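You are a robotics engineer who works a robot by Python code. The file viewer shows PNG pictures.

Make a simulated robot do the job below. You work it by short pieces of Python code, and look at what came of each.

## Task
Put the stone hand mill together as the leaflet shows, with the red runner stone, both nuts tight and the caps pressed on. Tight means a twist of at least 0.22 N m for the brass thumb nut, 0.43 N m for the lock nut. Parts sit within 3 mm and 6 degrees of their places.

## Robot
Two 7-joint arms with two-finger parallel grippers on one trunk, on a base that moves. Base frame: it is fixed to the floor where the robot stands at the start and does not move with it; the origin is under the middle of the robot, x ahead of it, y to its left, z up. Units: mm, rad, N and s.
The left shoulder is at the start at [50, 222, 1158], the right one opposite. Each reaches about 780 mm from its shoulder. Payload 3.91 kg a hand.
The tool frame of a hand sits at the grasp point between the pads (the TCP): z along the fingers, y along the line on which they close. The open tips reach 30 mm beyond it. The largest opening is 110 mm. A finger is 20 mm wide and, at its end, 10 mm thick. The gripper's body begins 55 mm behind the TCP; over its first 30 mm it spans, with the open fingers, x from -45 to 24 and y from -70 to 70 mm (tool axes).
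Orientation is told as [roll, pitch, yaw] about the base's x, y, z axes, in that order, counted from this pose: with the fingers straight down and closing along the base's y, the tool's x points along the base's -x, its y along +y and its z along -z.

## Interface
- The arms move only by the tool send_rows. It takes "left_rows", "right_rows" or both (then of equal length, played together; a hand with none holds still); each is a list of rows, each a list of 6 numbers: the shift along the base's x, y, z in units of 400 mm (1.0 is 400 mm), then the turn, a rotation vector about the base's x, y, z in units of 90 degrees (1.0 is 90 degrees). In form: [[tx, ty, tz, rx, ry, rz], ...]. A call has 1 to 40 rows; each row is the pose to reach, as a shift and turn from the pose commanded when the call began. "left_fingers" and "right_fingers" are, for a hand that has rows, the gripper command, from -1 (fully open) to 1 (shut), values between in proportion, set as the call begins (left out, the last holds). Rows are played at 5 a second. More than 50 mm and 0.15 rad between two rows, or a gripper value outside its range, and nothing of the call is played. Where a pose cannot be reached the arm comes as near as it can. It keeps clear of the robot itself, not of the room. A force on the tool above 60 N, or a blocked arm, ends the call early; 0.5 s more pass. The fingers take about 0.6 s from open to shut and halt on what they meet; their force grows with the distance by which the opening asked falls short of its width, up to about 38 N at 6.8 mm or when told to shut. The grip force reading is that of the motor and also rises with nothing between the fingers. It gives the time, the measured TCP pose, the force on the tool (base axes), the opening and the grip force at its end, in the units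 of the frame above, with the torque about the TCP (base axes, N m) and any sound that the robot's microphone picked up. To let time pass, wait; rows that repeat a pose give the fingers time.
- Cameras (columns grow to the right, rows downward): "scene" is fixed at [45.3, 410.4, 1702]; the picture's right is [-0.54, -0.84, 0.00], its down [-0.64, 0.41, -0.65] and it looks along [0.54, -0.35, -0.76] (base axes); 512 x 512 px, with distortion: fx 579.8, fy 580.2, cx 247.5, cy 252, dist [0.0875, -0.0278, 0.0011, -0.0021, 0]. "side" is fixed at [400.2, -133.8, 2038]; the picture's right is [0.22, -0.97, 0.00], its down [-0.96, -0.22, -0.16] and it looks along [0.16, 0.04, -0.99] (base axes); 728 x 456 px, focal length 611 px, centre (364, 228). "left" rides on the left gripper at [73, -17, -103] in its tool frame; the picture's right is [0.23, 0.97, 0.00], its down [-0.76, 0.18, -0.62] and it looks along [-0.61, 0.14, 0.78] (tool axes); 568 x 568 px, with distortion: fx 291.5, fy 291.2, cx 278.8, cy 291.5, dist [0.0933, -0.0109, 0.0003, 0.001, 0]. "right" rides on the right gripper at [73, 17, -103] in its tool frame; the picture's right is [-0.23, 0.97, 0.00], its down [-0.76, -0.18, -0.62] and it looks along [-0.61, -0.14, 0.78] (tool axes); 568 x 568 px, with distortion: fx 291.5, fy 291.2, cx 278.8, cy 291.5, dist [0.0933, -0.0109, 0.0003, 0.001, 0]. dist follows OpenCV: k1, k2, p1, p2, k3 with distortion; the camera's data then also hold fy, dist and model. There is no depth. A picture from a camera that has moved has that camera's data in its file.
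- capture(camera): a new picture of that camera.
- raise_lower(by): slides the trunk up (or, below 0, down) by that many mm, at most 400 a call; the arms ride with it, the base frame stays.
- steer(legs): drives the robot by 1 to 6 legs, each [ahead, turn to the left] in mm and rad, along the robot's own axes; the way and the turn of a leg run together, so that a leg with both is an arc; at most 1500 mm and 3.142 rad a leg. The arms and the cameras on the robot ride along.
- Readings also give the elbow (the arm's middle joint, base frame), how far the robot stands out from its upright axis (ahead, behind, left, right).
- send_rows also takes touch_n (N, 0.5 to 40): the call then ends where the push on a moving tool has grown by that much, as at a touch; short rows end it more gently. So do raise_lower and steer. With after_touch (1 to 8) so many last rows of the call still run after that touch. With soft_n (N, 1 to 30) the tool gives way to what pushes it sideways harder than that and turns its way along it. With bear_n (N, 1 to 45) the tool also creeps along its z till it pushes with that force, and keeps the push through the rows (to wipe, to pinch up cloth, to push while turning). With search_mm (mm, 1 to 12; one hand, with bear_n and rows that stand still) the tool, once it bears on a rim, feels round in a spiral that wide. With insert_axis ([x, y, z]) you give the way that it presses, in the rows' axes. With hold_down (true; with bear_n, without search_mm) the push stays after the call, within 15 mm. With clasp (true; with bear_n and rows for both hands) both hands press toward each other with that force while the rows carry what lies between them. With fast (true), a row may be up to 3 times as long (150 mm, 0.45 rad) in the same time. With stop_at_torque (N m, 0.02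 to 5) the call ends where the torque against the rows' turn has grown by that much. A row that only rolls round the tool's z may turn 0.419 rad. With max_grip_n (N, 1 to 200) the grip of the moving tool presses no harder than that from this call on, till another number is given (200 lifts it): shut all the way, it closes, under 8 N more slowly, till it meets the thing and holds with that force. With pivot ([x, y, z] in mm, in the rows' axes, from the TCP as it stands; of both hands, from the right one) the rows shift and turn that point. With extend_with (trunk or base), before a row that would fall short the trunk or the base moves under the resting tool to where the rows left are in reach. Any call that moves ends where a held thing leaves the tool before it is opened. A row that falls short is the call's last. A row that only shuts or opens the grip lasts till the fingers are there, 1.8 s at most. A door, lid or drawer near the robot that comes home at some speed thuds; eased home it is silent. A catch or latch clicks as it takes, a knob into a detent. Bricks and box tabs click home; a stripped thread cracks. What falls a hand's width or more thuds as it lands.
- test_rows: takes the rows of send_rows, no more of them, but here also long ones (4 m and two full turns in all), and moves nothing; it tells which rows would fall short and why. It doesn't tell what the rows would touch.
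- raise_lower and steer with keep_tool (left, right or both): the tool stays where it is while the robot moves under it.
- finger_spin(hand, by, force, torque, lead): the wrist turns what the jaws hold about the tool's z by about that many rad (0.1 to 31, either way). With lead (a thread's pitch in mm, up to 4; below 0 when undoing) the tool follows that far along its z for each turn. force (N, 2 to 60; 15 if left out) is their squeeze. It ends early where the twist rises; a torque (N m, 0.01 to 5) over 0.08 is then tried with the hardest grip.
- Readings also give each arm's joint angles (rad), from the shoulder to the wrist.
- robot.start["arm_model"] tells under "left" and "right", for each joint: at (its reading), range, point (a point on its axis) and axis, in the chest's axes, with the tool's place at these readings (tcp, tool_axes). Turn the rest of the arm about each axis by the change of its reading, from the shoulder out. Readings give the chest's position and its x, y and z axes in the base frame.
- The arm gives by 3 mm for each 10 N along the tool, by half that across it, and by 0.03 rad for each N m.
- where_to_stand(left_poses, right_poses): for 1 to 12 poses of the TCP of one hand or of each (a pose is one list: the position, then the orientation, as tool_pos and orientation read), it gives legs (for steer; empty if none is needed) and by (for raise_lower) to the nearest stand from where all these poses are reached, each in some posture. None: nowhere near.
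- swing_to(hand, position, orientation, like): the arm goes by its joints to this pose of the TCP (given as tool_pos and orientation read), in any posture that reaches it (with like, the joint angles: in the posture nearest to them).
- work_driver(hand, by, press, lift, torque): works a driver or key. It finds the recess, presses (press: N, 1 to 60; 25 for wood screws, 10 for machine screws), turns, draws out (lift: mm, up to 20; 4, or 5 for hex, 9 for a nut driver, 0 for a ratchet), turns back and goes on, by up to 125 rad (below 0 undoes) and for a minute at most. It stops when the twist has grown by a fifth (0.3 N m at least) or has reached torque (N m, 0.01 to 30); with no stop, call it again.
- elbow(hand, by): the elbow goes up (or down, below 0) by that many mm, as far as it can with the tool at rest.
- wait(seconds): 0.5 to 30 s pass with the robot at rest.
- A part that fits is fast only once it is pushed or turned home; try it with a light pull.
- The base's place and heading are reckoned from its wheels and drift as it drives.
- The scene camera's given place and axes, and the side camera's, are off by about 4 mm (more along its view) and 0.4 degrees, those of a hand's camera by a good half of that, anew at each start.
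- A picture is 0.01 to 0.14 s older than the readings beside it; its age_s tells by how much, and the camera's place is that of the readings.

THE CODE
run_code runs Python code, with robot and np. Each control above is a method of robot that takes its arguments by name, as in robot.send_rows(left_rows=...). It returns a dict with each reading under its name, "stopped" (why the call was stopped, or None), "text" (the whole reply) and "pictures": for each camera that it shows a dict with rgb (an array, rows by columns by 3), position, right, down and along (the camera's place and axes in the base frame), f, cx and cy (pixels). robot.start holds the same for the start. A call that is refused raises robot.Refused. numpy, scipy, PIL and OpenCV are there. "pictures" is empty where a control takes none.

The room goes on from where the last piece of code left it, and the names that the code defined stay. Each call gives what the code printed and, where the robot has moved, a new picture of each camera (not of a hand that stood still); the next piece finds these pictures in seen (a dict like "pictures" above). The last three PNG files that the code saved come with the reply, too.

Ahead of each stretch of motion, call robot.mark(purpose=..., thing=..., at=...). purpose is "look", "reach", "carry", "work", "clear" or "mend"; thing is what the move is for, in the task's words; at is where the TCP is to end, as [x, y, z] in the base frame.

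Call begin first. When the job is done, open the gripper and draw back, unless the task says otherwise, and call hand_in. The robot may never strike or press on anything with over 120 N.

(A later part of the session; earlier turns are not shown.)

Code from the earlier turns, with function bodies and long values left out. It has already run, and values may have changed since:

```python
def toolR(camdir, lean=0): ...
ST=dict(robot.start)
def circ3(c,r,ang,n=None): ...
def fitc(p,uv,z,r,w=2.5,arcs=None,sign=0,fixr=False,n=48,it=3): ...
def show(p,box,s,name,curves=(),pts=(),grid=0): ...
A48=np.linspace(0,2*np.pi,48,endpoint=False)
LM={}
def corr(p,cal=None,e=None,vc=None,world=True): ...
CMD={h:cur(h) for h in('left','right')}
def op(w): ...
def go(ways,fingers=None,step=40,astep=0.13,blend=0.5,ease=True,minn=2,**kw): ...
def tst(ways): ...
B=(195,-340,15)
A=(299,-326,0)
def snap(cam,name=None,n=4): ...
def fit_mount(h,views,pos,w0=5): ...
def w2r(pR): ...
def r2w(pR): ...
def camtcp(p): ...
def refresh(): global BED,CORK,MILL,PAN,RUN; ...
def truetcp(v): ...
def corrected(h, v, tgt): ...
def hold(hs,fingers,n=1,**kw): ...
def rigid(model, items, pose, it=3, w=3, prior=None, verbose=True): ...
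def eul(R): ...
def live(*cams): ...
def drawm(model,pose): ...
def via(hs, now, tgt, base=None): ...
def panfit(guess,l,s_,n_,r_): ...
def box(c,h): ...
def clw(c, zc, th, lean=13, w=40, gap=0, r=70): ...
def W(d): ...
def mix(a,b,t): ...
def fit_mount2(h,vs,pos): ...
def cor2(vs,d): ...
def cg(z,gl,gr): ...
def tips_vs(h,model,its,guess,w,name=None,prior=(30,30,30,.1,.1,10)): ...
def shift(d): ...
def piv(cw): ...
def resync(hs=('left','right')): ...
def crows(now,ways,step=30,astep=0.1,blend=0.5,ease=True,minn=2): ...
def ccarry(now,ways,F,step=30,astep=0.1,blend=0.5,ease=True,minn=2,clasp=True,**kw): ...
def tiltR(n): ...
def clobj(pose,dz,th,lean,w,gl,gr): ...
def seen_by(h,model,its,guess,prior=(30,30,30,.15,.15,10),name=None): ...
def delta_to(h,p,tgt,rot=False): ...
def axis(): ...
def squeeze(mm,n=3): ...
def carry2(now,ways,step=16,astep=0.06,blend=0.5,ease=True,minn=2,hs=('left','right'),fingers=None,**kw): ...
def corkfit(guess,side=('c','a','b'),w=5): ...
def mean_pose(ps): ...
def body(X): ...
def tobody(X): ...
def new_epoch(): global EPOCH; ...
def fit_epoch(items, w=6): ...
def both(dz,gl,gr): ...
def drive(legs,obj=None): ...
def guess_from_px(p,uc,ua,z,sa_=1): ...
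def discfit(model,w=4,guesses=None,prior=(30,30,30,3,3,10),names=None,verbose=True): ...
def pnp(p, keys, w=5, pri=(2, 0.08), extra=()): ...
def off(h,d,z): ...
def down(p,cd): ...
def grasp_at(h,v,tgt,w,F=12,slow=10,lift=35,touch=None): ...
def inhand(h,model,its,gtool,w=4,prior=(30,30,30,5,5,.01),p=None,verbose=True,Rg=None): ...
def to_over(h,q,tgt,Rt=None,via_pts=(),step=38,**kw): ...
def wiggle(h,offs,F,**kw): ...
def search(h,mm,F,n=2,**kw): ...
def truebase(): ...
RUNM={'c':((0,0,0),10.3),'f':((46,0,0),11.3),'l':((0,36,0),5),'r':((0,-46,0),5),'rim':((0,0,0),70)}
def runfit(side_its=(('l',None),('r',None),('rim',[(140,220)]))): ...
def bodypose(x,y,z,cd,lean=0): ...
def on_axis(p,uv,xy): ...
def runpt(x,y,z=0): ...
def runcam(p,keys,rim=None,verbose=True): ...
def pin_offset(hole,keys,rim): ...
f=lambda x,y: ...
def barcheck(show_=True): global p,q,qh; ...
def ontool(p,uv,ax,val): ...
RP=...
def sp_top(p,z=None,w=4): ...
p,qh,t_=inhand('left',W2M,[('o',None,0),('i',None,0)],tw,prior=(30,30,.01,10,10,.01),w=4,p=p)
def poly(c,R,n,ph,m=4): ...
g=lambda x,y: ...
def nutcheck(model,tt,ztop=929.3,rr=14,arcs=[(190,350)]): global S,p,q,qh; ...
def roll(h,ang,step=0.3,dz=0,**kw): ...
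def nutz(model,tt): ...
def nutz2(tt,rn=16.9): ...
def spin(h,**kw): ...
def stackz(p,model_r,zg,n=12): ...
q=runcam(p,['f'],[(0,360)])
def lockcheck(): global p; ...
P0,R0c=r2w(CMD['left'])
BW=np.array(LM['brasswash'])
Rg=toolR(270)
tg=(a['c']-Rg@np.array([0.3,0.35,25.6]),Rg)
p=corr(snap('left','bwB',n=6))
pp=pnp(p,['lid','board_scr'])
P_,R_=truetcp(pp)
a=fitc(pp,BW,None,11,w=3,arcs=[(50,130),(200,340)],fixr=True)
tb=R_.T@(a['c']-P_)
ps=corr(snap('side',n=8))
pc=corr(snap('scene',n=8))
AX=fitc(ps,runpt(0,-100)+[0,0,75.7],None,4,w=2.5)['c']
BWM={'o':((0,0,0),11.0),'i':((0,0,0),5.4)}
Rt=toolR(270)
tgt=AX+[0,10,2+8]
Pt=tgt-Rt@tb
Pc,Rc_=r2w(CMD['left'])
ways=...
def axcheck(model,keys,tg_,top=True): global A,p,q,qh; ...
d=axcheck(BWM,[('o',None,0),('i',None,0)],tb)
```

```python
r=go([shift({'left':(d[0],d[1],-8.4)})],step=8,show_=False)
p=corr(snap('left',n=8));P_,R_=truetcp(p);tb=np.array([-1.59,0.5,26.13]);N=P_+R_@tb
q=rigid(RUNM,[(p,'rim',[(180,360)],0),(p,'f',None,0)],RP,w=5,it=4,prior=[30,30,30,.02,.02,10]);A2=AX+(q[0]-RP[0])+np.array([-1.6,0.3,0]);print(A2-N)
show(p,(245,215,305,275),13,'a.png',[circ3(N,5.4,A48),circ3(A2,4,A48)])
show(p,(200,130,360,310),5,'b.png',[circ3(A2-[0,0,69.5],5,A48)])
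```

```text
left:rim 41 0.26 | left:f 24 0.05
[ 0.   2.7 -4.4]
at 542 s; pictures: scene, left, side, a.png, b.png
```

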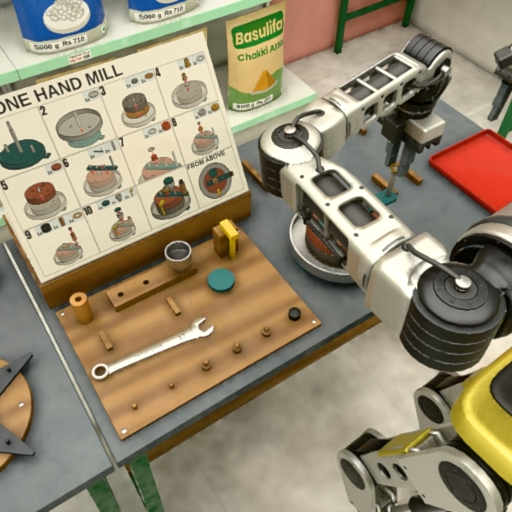

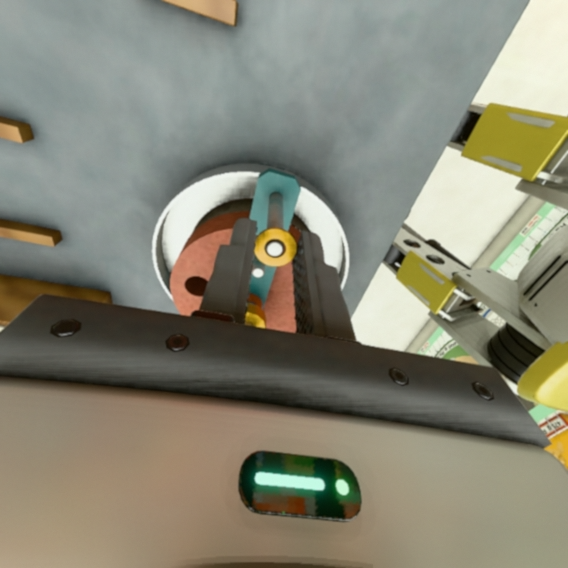

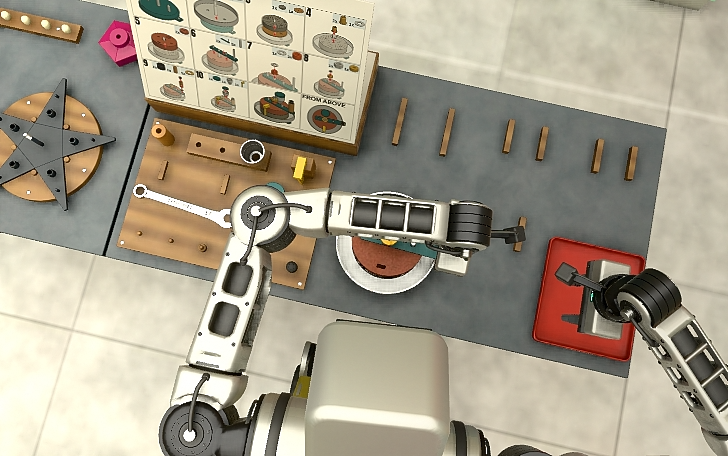

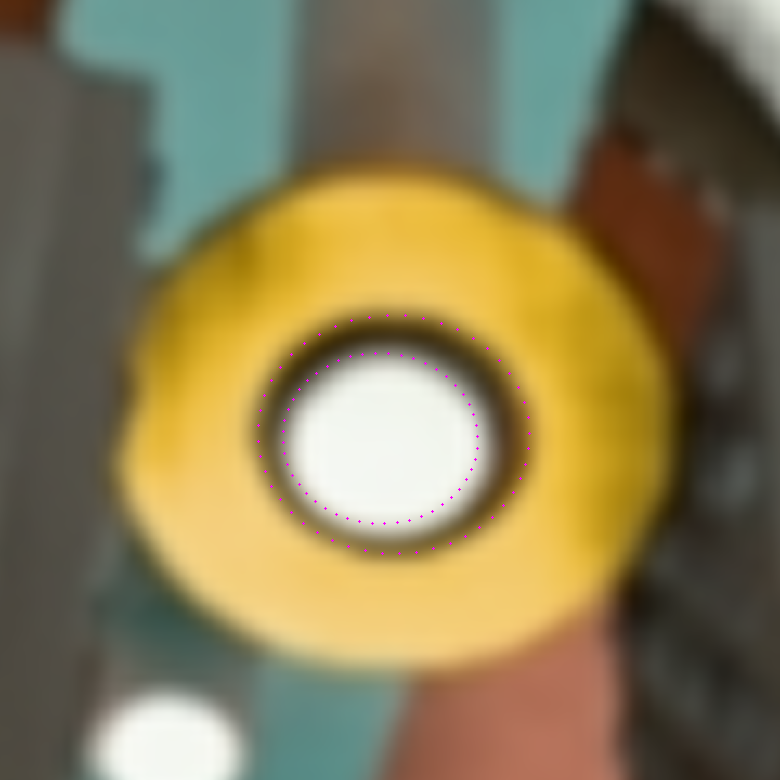

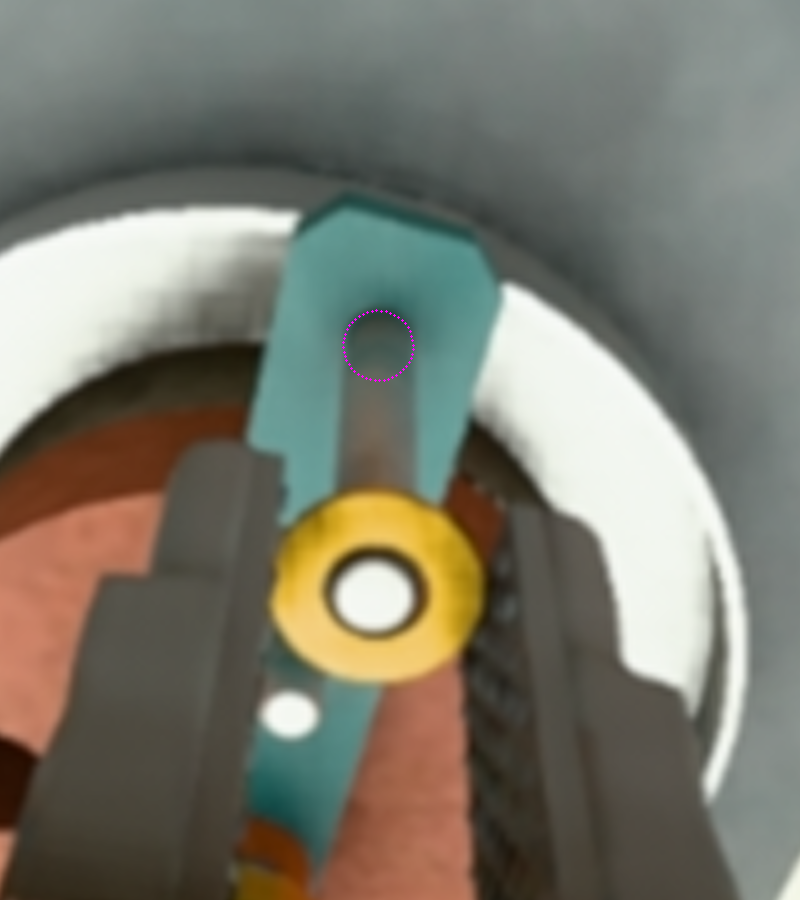

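```python
z0=ST['left_tool_pos'][2]
r=go([shift({'left':(-0.2,2.7,-0.5)}),shift({'left':(-0.2,2.7,-14)})],step=2,blend=0.1,ease=False,touch_n=1.5)
print(z0-r['left_tool_pos'][2])
p=corr(snap('left',n=8));P_,R_=truetcp(p);N=P_+R_@tb
q=rigid(RUNM,[(p,'rim',[(180,360)],0),(p,'f',None,0)],RP,w=5,it=4,prior=[30,30,30,.02,.02,10]);A2=AX+(q[0]-RP[0])+np.array([-1.6,0.3,0]);a=fitc(p,A2,None,4,w=3);print(A2-N,a['c']-N,a['r'])
show(p,(235,205,315,295),9,'a.png',[circ3(N,5.4,A48),circ3(N,11,A48),circ3(a['c'],4,A48)])
```

```text
t 544.4 stopped: stopped in row 9 (left hand): the force on the tool changed by as much as was asked; the commanded pose now lies on the row's line, as far along as the tool got
  left [580.9, -246.4, 995.5] [0.001, 0.003, 1.571] F [0.6, 0.9, 0.2] T [-0.01, -0.04, 0.0] open 21.3 11.1 q [1.513, -0.031, -1.499, 1.506, -1.634, 1.637, -0.105]
  left joints allow a turn about the tool's z of : [2.793, -3.142]
  stopped in row 9 (left hand) : the force on the tool changed by as much as was asked; the commanded pose now lies on the row's line, as far along as the tool got
12.799999999999955
left:rim 42 0.16 | left:f 26 0.07
[0.1 1.7 9.9] [-0.1  2.2  9.9] 4.095733108467906
at 544 s; pictures: scene, left, side, a.png
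```

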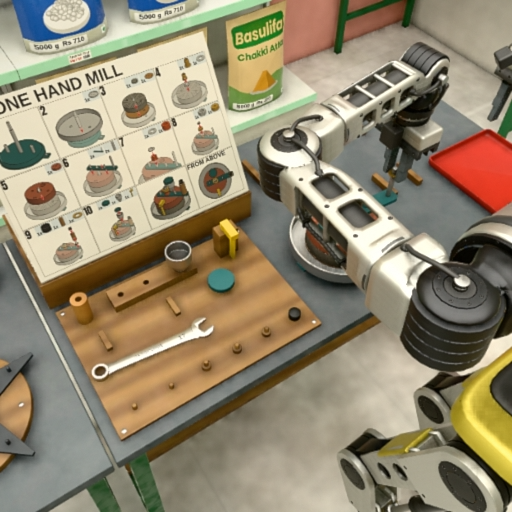

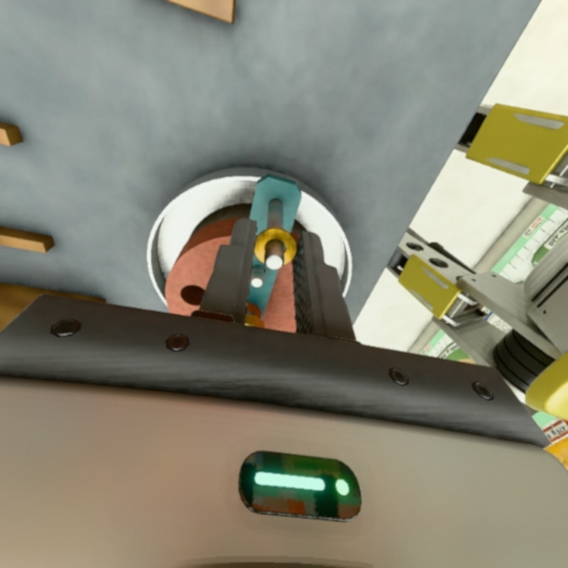

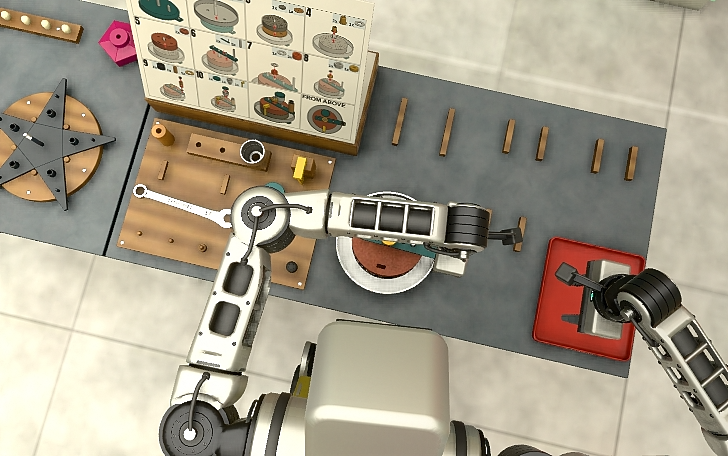

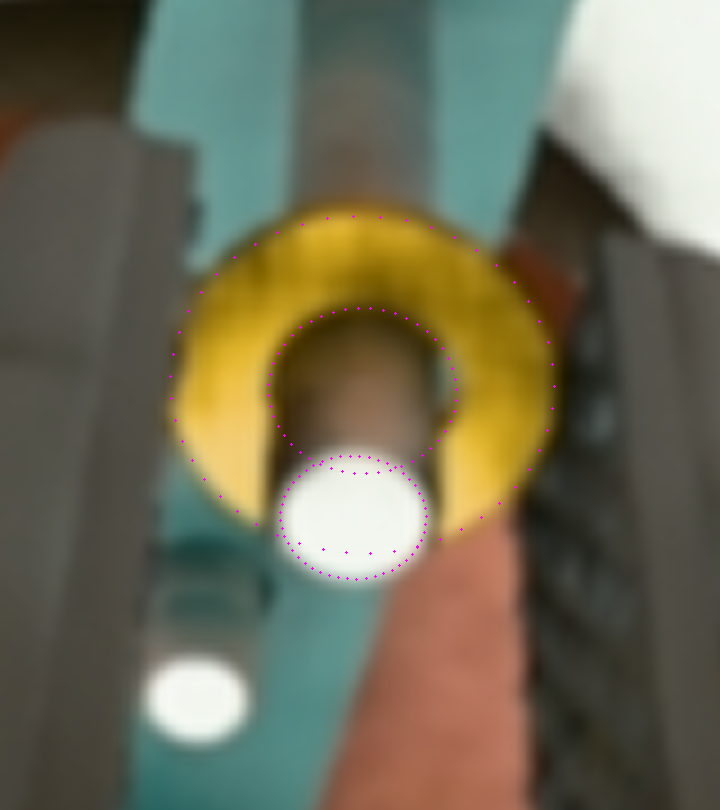

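```python
z0=ST['left_tool_pos'][2]
r=go([shift({'left':(0.2,1.2,-4)}),shift({'left':(0.2,1.4,-59)})],step=5,blend=0.1,ease=False,touch_n=4)
print(z0-r['left_tool_pos'][2])
p=corr(snap('left',n=8));P_,R_=truetcp(p);N=P_+R_@tb;print(P_,N)
show(p,(215,185,335,345),5,'a.png',[circ3(N,5.4,A48),circ3(N,11,A48)])
```

```text
t 546.4 stopped: stopped in row 8 (left hand): the force on the tool changed by as much as was asked; the commanded pose now lies on the row's line, as far along as the tool got
  left [581.8, -246.3, 967.5] [0.001, 0.005, 1.571] F [-0.8, -2.9, -1.0] T [-0.06, 0.04, -0.01] open 21.3 11.0 q [1.468, -0.023, -1.541, 1.506, -1.676, 1.59, -0.11]
  left joints allow a turn about the tool's z of : [2.793, -3.142]
  stopped in row 8 (left hand) : the force on the tool changed by as much as was asked; the commanded pose now lies on the row's line, as far along as the tool got
28.0
[ 566.7 -249.4  966.5] [ 566.2 -248.   940.3]
at 546 s; pictures: scene, left, side, a.png
```

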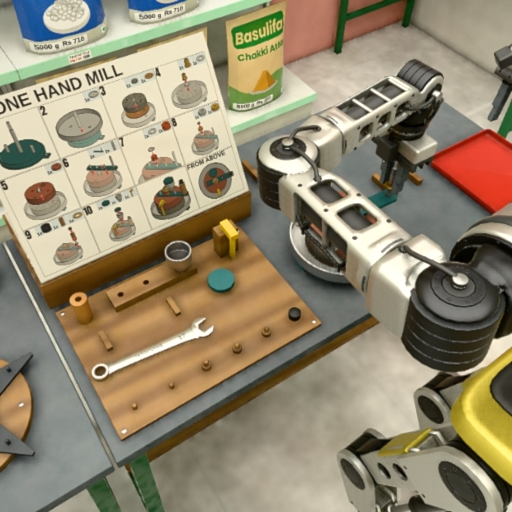

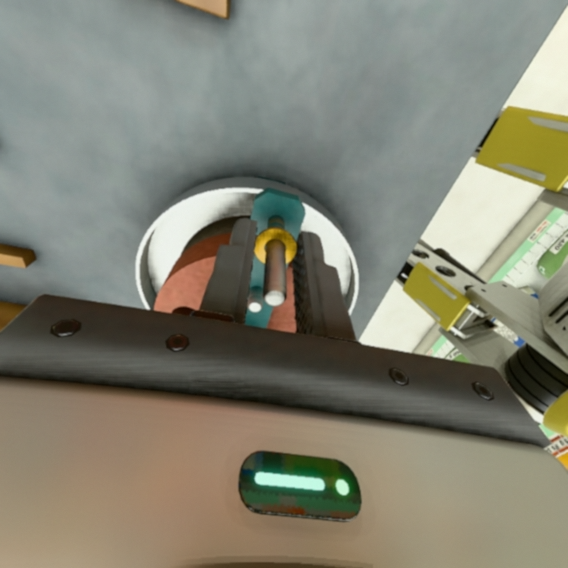

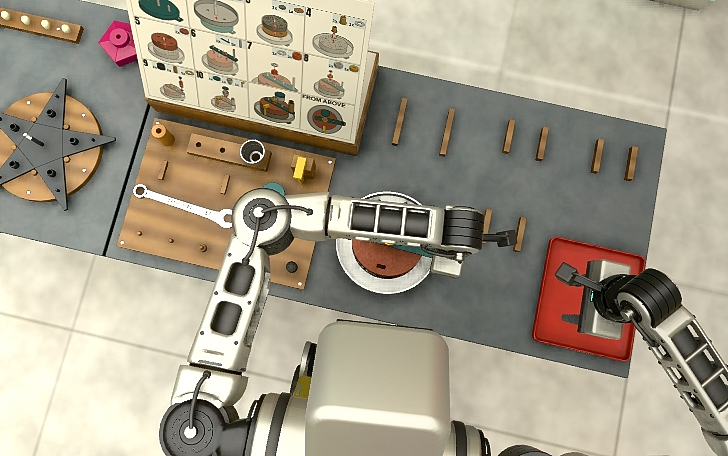

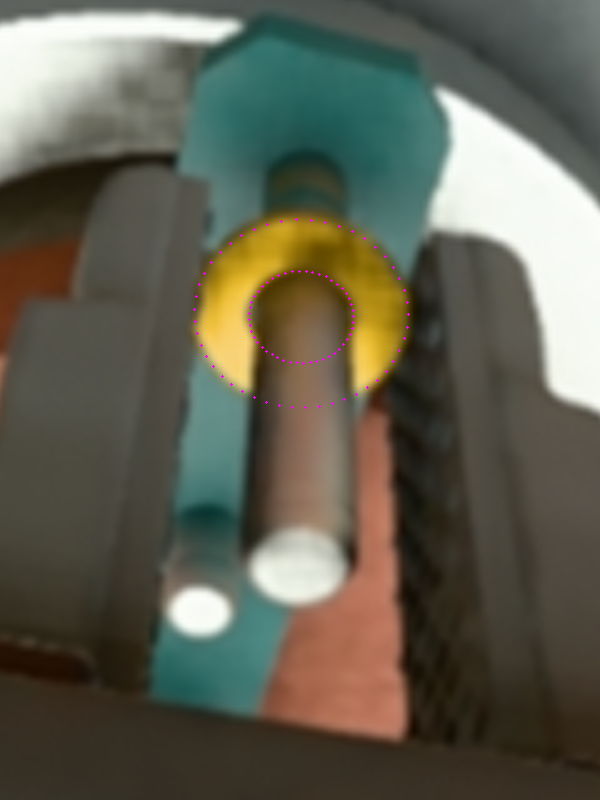

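```python
z0=ST['left_tool_pos'][2]
r=go([shift({'left':(-0.2,-1.1,-3)}),shift({'left':(-0.2,-1.3,-29)})],step=5,blend=0.1,ease=False,touch_n=6)
print(z0-r['left_tool_pos'][2])
p=corr(snap('left','bwC',n=8));P_,R_=truetcp(p);N=P_+R_@tb;print(P_,N)
show(p,(215,185,335,345),5,'a.png',[circ3(N,5.4,A48),circ3(N,11,A48)])
```

```text
t 548.4 stopped: stopped in row 6 (left hand): the force on the tool changed by as much as was asked; the commanded pose now lies on the row's line, as far along as the tool got
  left [581.6, -247.2, 942.8] [0.001, 0.001, 1.571] F [0.2, -0.1, 0.0] T [0.0, -0.05, 0.03] open 21.3 11.6 q [1.431, -0.028, -1.58, 1.494, -1.709, 1.553, -0.113]
  left joints allow a turn about the tool's z of : [2.793, -3.142]
  stopped in row 6 (left hand) : the force on the tool changed by as much as was asked; the commanded pose now lies on the row's line, as far along as the tool got
24.700000000000045
[ 566.1 -248.8  945.6] [ 565.6 -247.2  919.4]
at 548 s; pictures: scene, left, side, a.png
```

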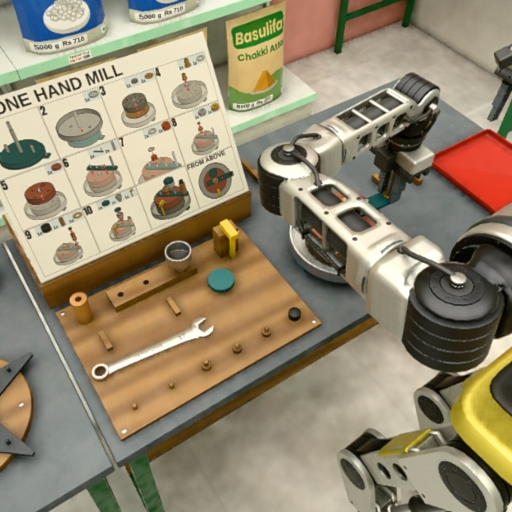

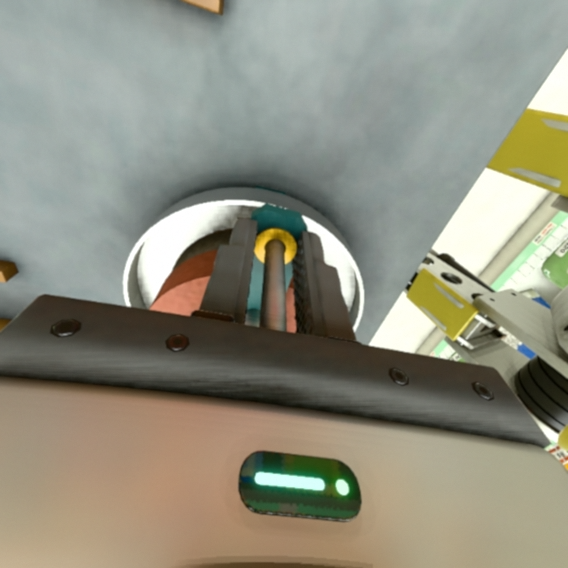

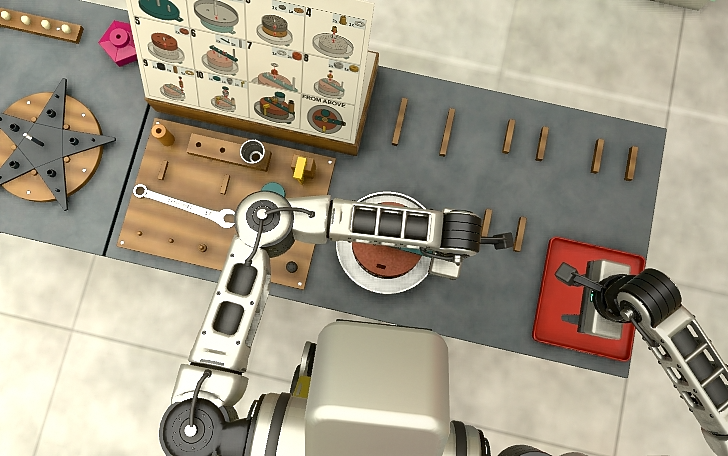

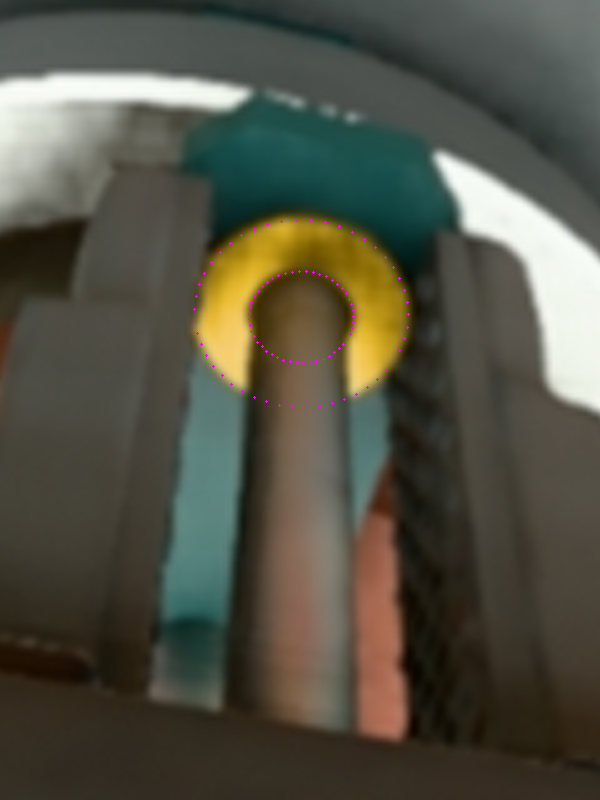

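```python
P0,R0c=r2w(CMD['left']);HD=np.array(LM['handle'])
robot.mark(purpose='clear',thing='brass washer',at=list(CMD['left'][0]+[0,0,85]))
hold(['left'],{'left':op(42)},show_=False)
ways=[W({'left':(P0+[0,0,88],R0c)}),W({'left':down([620,60,1025],270)}),W({'left':down(HD+[-2,-5,110],270)}),W({'left':down(HD+[0,0,30+14],270)})]
print(tst(ways+[W({'left':down(HD+[0,0,5],270)})]))
robot.mark(purpose='reach',thing='wooden handle',at=list(ways[-1]['left'][0]))
r=go(ways,step=42,blend=0.3)
p=corr(snap('left','hdA',n=6));P_,R_=truetcp(p)
ao=fitc(p,HD,None,14,w=5);ai=fitc(p,ao['c'],None,5.5,w=3);print(P_,ao['c'],ao['r'],ai['c'],ai['r'])
show(p,(200,130,360,310),5,'a.png',[circ3(ao['c'],ao['r'],A48),circ3(ai['c'],ai['r'],A48),circ3(ao['c']-[0,0,58.5],14,A48)])
```

```text
every row is in reach
t 553.4 stopped: None
  left [696.1, 337.4, 928.0] [0.001, 0.001, 1.571] F [0.6, -0.1, 0.2] T [0.03, 0.01, -0.01] open 42.2 0.0 q [1.36, 0.904, -1.396, 0.848, -1.672, 1.492, -1.7]
  left joints allow a turn about the tool's z of : [1.222, -4.712]
[680.3 334.6 929.5] [679.5 336.3 887. ] 13.800219515206832 [679.8 336.4 887. ] 5.487403173238981
at 553 s; pictures: scene, left, side, a.png
```

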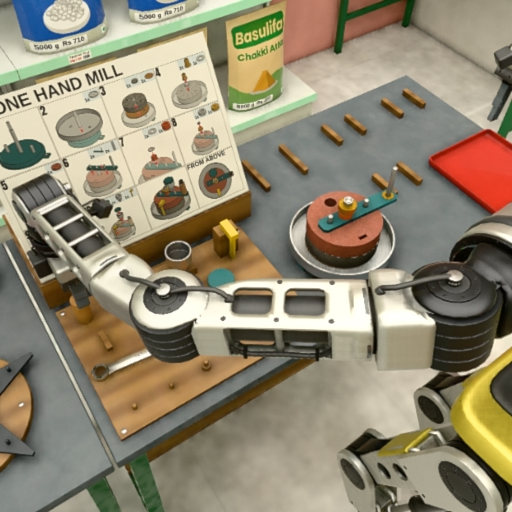

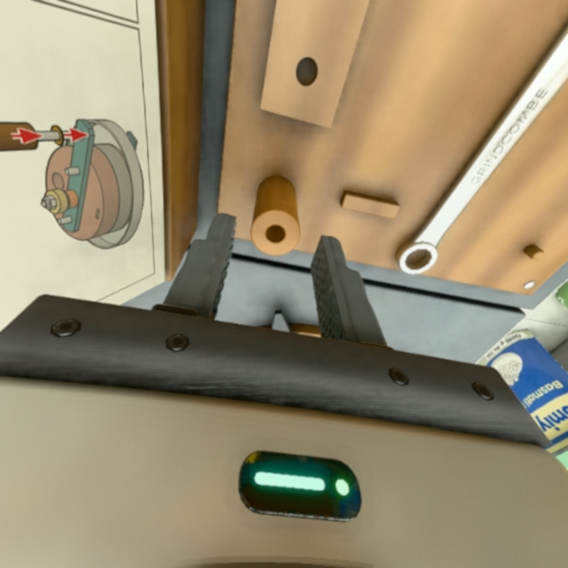

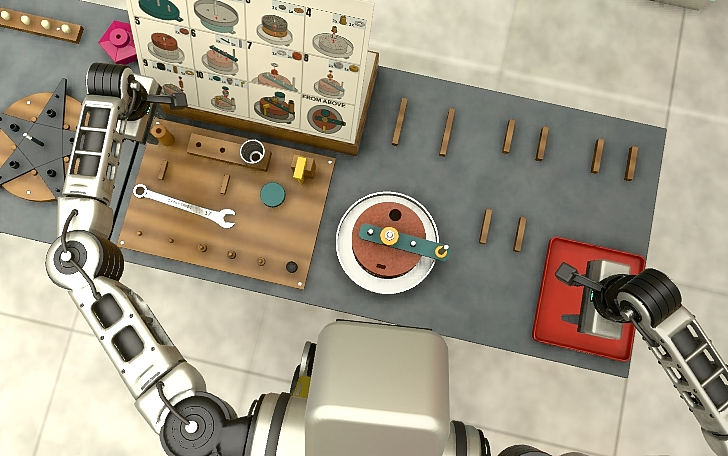

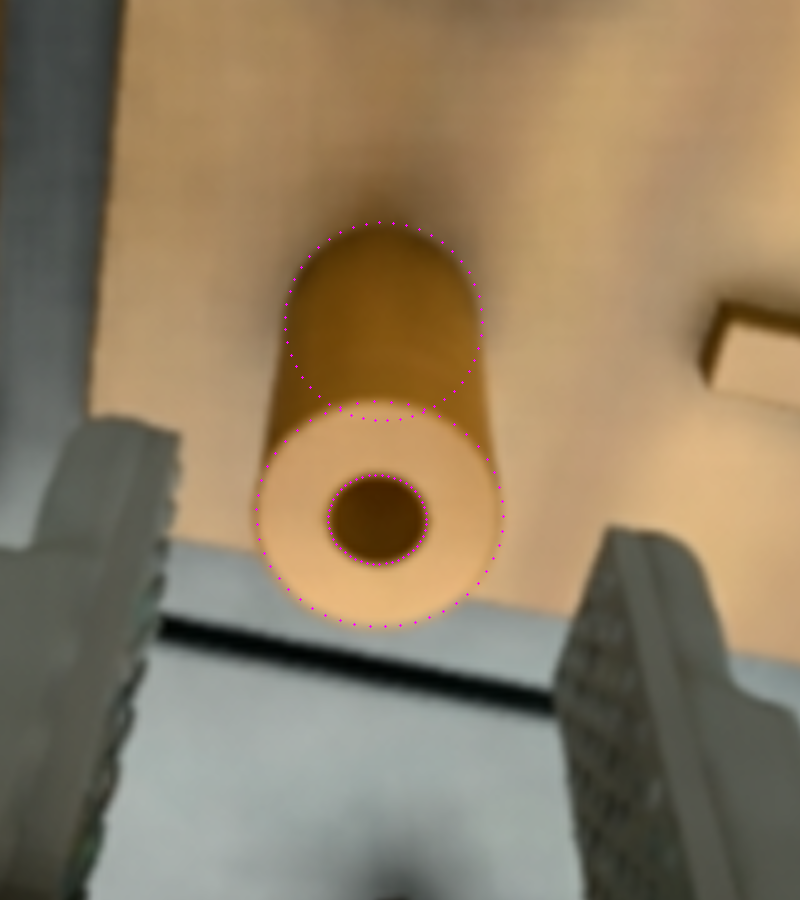

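```python
Rg=toolR(270);tg=(ai['c']+[0,-0.6,0]-Rg@np.array([0.3,0.35,7]),Rg)
robot.mark(purpose='reach',thing='wooden handle',at=list(w2r(tg)[0]))
r=grasp_at('left',p,tg,42,F=22)
p=corr(snap('left','hdB',n=8));P_,R_=truetcp(p)
HDM={'o':((0,0,0),14.0),'i':((0,0,0),5.5),'b':((0,0,-58.5),14.0)}
ai=fitc(p,HD,None,5.5,w=5);ab=fitc(p,ai['c']-[0,0,58.5],None,14,w=3,arcs=[(200,340)],fixr=True);print(P_,ai['c'],ai['r'],R_.T@(ai['c']-P_),R_.T@(ab['c']-P_))
show(p,(200,170,360,330),5,'a.png',[circ3(ai['c'],14,A48),circ3(ai['c'],ai['r'],A48),circ3(ab['c'],14,A48)])
```

```text
t 555.8 stopped: None
  left [696.7, 338.8, 894.2] [0.001, 0.001, 1.569] F [0.0, -0.1, 0.8] T [0.0, 0.02, 0.0] open 27.0 21.7 q [1.299, 0.873, -1.398, 0.789, -1.667, 1.422, -1.73]
  left_mean force : [0.32, -0.19, -0.01]
  right_mean force : [0.14, -0.05, 0.02]
  left joints allow a turn about the tool's z of : [1.222, -4.712]
[681.1 335.6 895. ] [680.8 335.4 887. ] 5.545973439610483 [0.2 0.3 8. ] [-0.6  0.1 66.5]
at 556 s; pictures: scene, left, side, a.png
```

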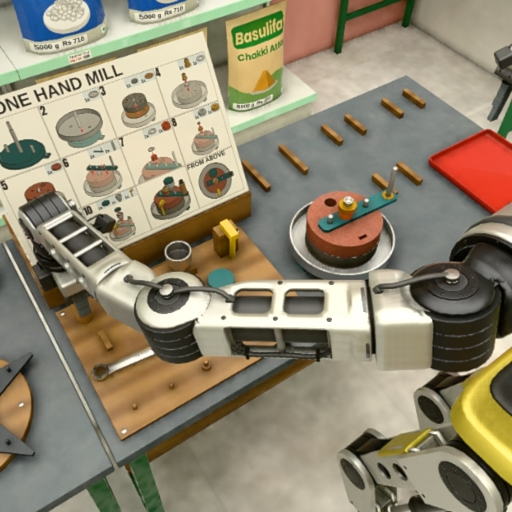

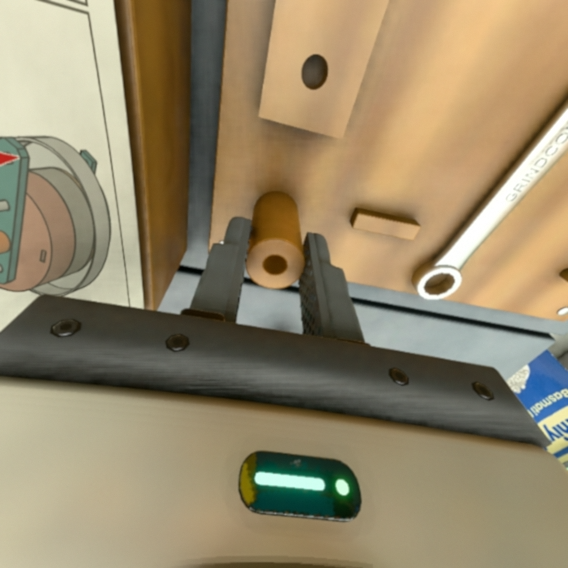

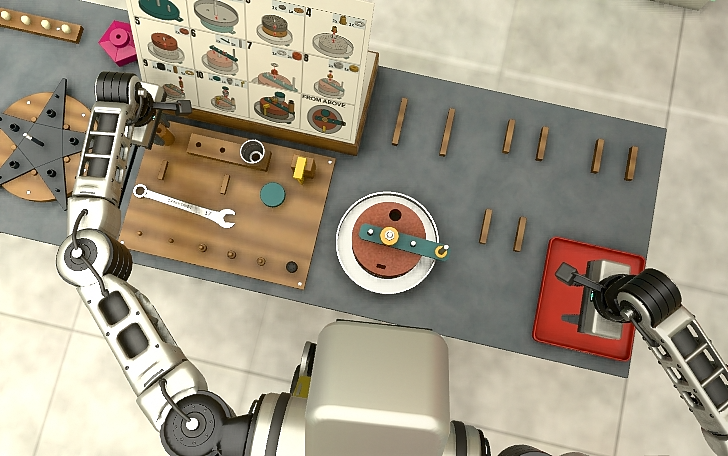

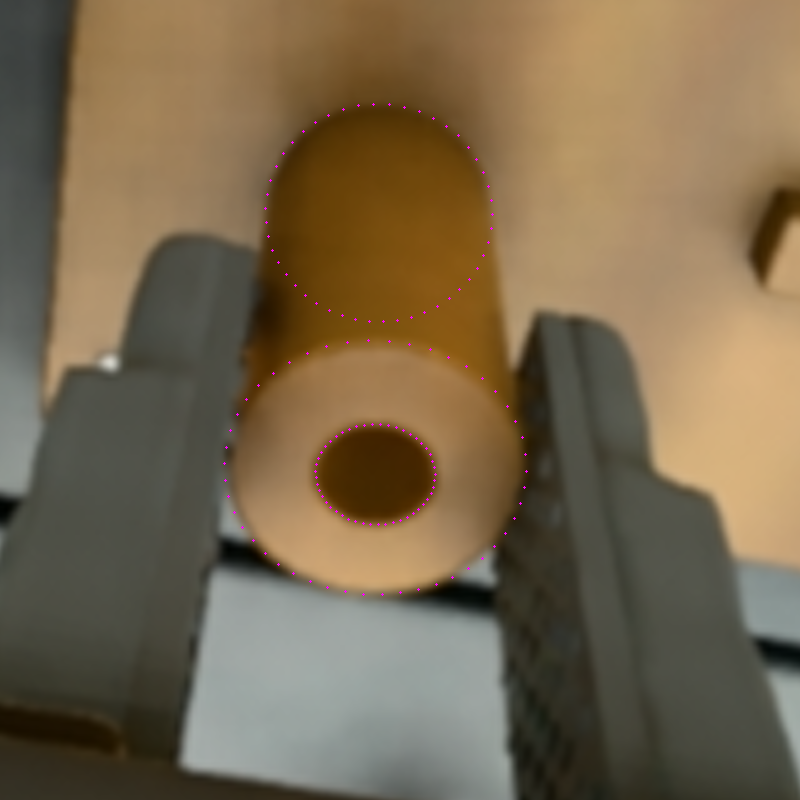

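```python
hb=np.array([0.0,0.25,66.5])
ps=corr(snap('side',n=8));AX=fitc(ps,AX,None,4,w=2.5)['c'];print(AX)
Rt=toolR(270);Pt=AX+[0,15,8]-Rt@hb
Pc,Rc_=r2w(CMD['left'])
ways=[W({'left':(Pc+[0,0,45],Rc_)}),W({'left':(np.array([630,150,1030.]),Rt)}),W({'left':(Pt+[2,45,8],Rt)}),W({'left':(Pt,Rt)})]
print(tst(ways))
robot.mark(purpose='carry',thing='wooden handle',at=list(ways[-1]['left'][0]+[0,-15,-75]))
r=go(ways,step=38,blend=0.4)
def hdcheck(top=True):
    global p,B,A,Wb
    p=corr(snap('left',n=8));P_,R_=truetcp(p)
    ti=fitc(p,P_+R_@np.array([0.2,0.3,8]),None,5.5,w=3);B=P_+R_@hb;ab=fitc(p,B,None,13.6,w=2.5,arcs=[(200,340)],fixr=True)
    print('top',R_.T@(ti['c']-P_),'bottom',R_.T@(ab['c']-P_))
    q=rigid(RUNM,[(p,'rim',[(180,360)],0),(p,'f',None,0)],RP,w=5,it=4,prior=[30,30,30,.02,.02,10]);dz=q[0][2]-RP[0][2];A=AX+(q[0]-RP[0]);print('by runner',A-B,dz)
    Wb=fitc(p,A-[0,0,67.5],None,11,w=4,arcs=[(150,390)]);print('by washer',Wb['c']-B,Wb['r'])
    cs=[circ3(B,13.6,A48),circ3(Wb['c'],Wb['r'],A48)]
    if top: a=fitc(p,A,None,4.0,w=4);print('direct',a['c']-B,a['r']);A=a['c'];cs.append(circ3(A,4,A48))
    show(p,(200,110,360,300),5,'a.png',cs);return A-B
d=hdcheck()
```

```text
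[ 566.4 -248.5  981.4]
every row is in reach
t 560.1 stopped: None
  left [581.6, -230.7, 1056.4] [0.001, 0.0, 1.569] F [-0.3, -0.4, 0.0] T [-0.02, -0.01, 0.0] open 27.0 22.4 q [1.632, 0.014, -1.424, 1.538, -1.511, 1.719, -0.106]
  left joints allow a turn about the tool's z of : [2.793, -3.142]
top [0.2 0.2 8. ] bottom [-0.5 -0.  66.5]
left:rim 44 0.11 | left:f 25 0.06
by runner [  1.6 -15.   -9.9] -0.4654385394745759
by washer [  0.6 -14.5 -77.4] 11.014306964096978
direct [  0.4 -15.   -9.9] 3.6805289125616834
at 560 s; pictures: scene, left, side, a.png
```

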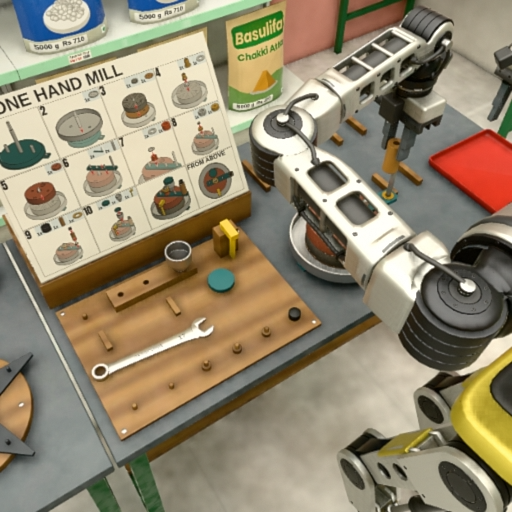

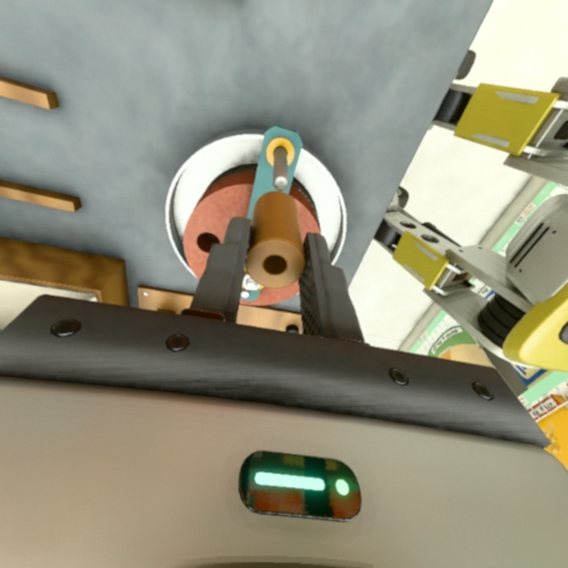

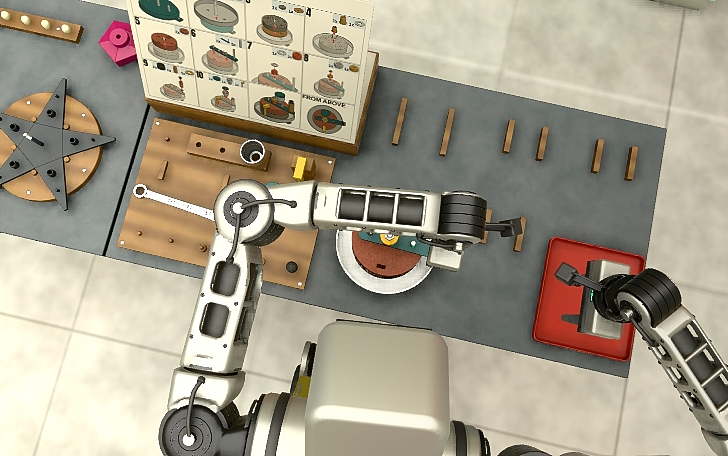

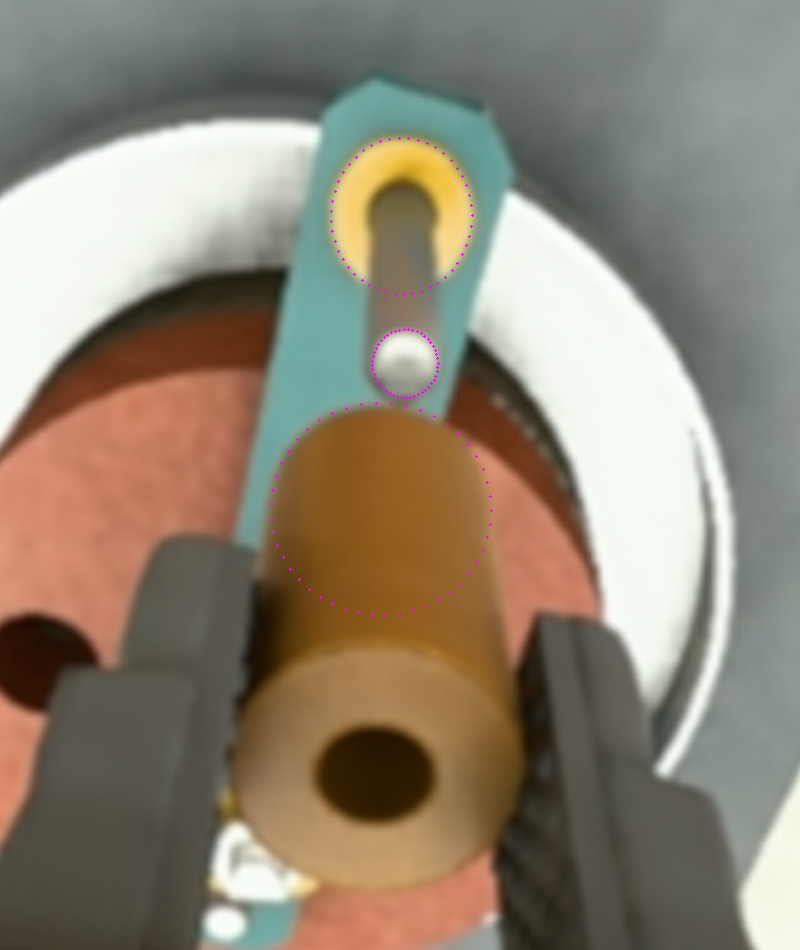

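```python
r=go([shift({'left':(0.2,-14.2,-7.4)})],step=8,show_=False)
d=hdcheck(False)
```

```text
top [0.2 0.2 8. ] bottom [-0.2  0.4 66.5]
left:rim 43 0.15 | left:f 17 0.07
by runner [-0.4 -1.6 -3.2] -1.6723472084319155
by washer [ -1.2  -0.9 -70.7] 11.004575291606901
at 561 s; pictures: scene, left, side, a.png
```

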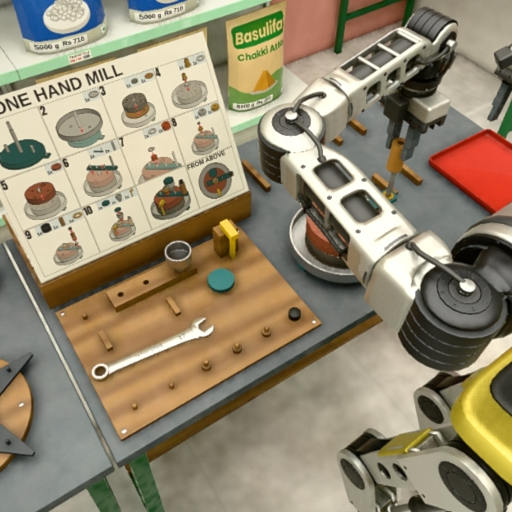

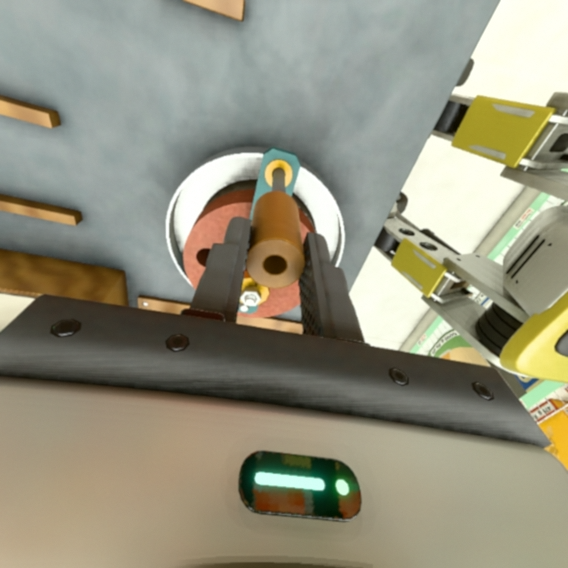

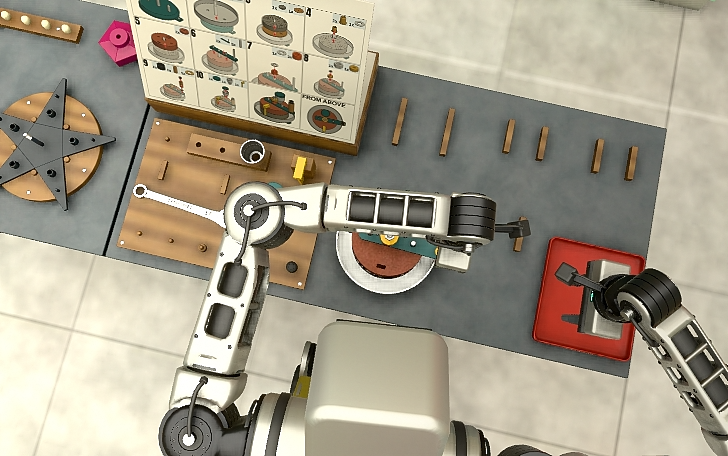

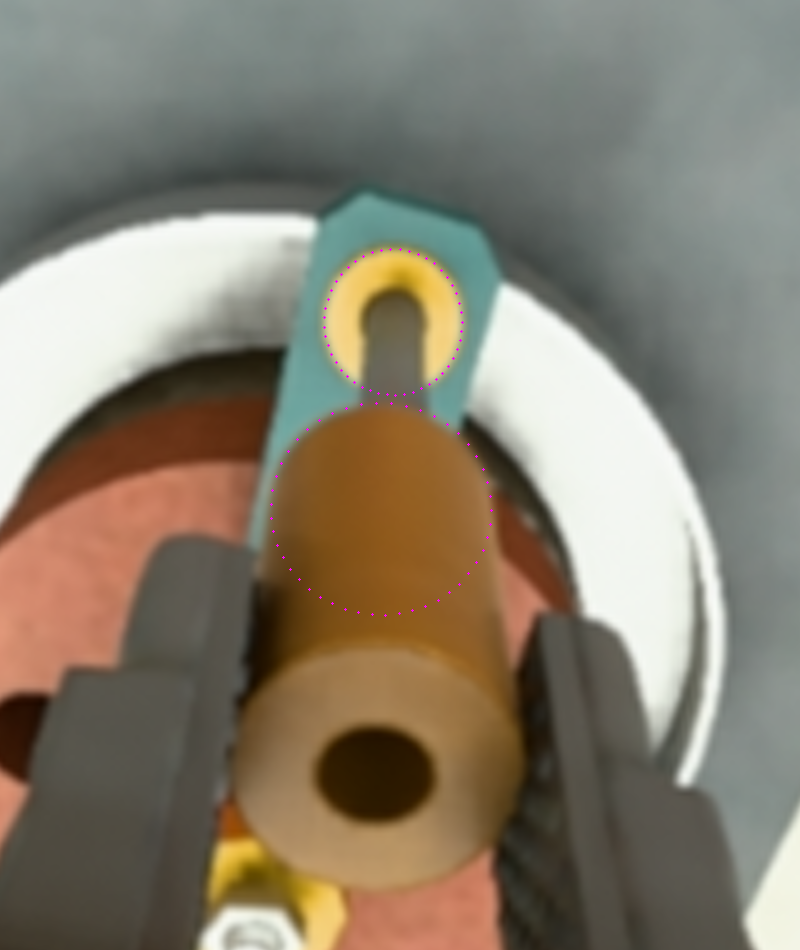

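```python
z0=ST['left_tool_pos'][2]
r=go([shift({'left':(-1.2,-1.2,-1)}),shift({'left':(-1.2,-1.2,-6)}),shift({'left':(-1.2,-1.2,-74)})],step=4,blend=0.1,ease=False,touch_n=5)
print(z0-r['left_tool_pos'][2])
p=corr(snap('left',n=8));P_,R_=truetcp(p);print(P_);show(p,(200,130,360,320),5,'a.png',[circ3(P_+R_@hb,13.6,A48)])
```

```text
t 562.2 stopped: stopped in row 2 (left hand): the force on the tool changed by as much as was asked; the commanded pose now lies on the row's line, as far along as the tool got
  left [582.5, -244.6, 1050.7] [-0.001, 0.001, 1.569] F [-0.5, 0.1, 0.8] T [-0.03, 0.0, -0.02] open 27.0 22.4 q [1.625, -0.031, -1.438, 1.489, -1.525, 1.703, -0.112]
  left joints allow a turn about the tool's z of : [2.793, -3.142]
  stopped in row 2 (left hand) : the force on the tool changed by as much as was asked; the commanded pose now lies on the row's line, as far along as the tool got
0.09999999999990905
[ 567.6 -247.5 1049.4]
at 562 s; pictures: scene, side, a.png
```

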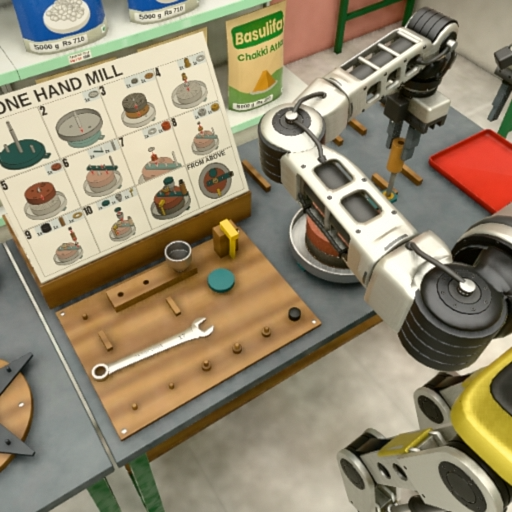

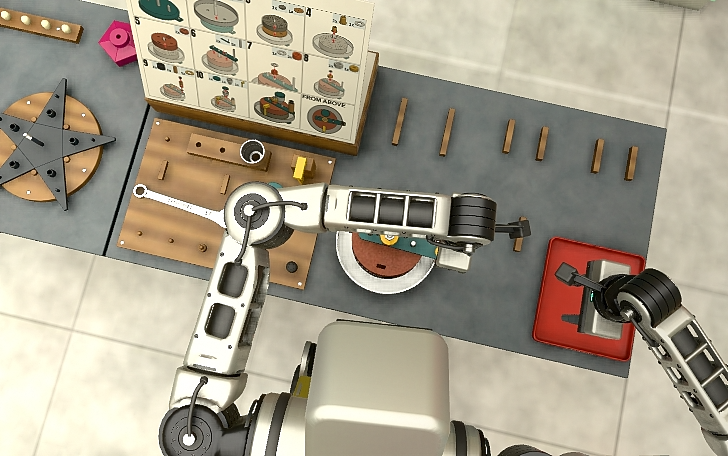

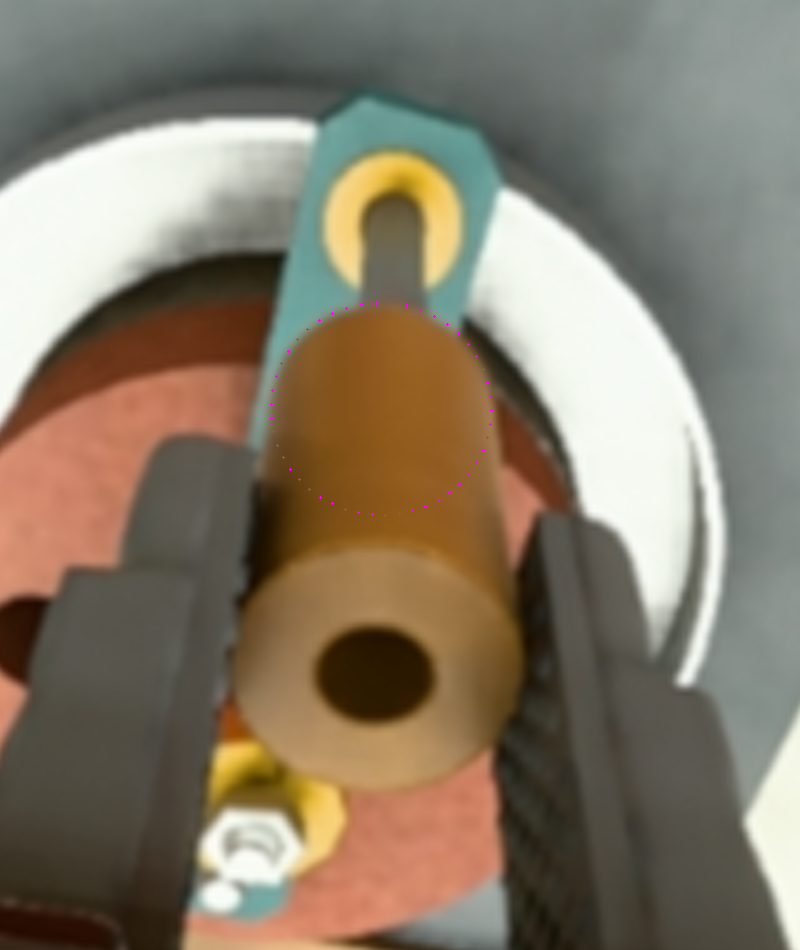

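```python
d=hdcheck(False)
```

```text
top [0.1 0.2 8. ] bottom [-0.2  0.6 66.5]
left:rim 44 0.25 | left:f 17 0.10
by runner [ 0.7  1.6 -9. ] -7.532042275071035
by washer [ -1.5   1.3 -76.5] 11.262348209886275
at 562 s; pictures: a.png
```

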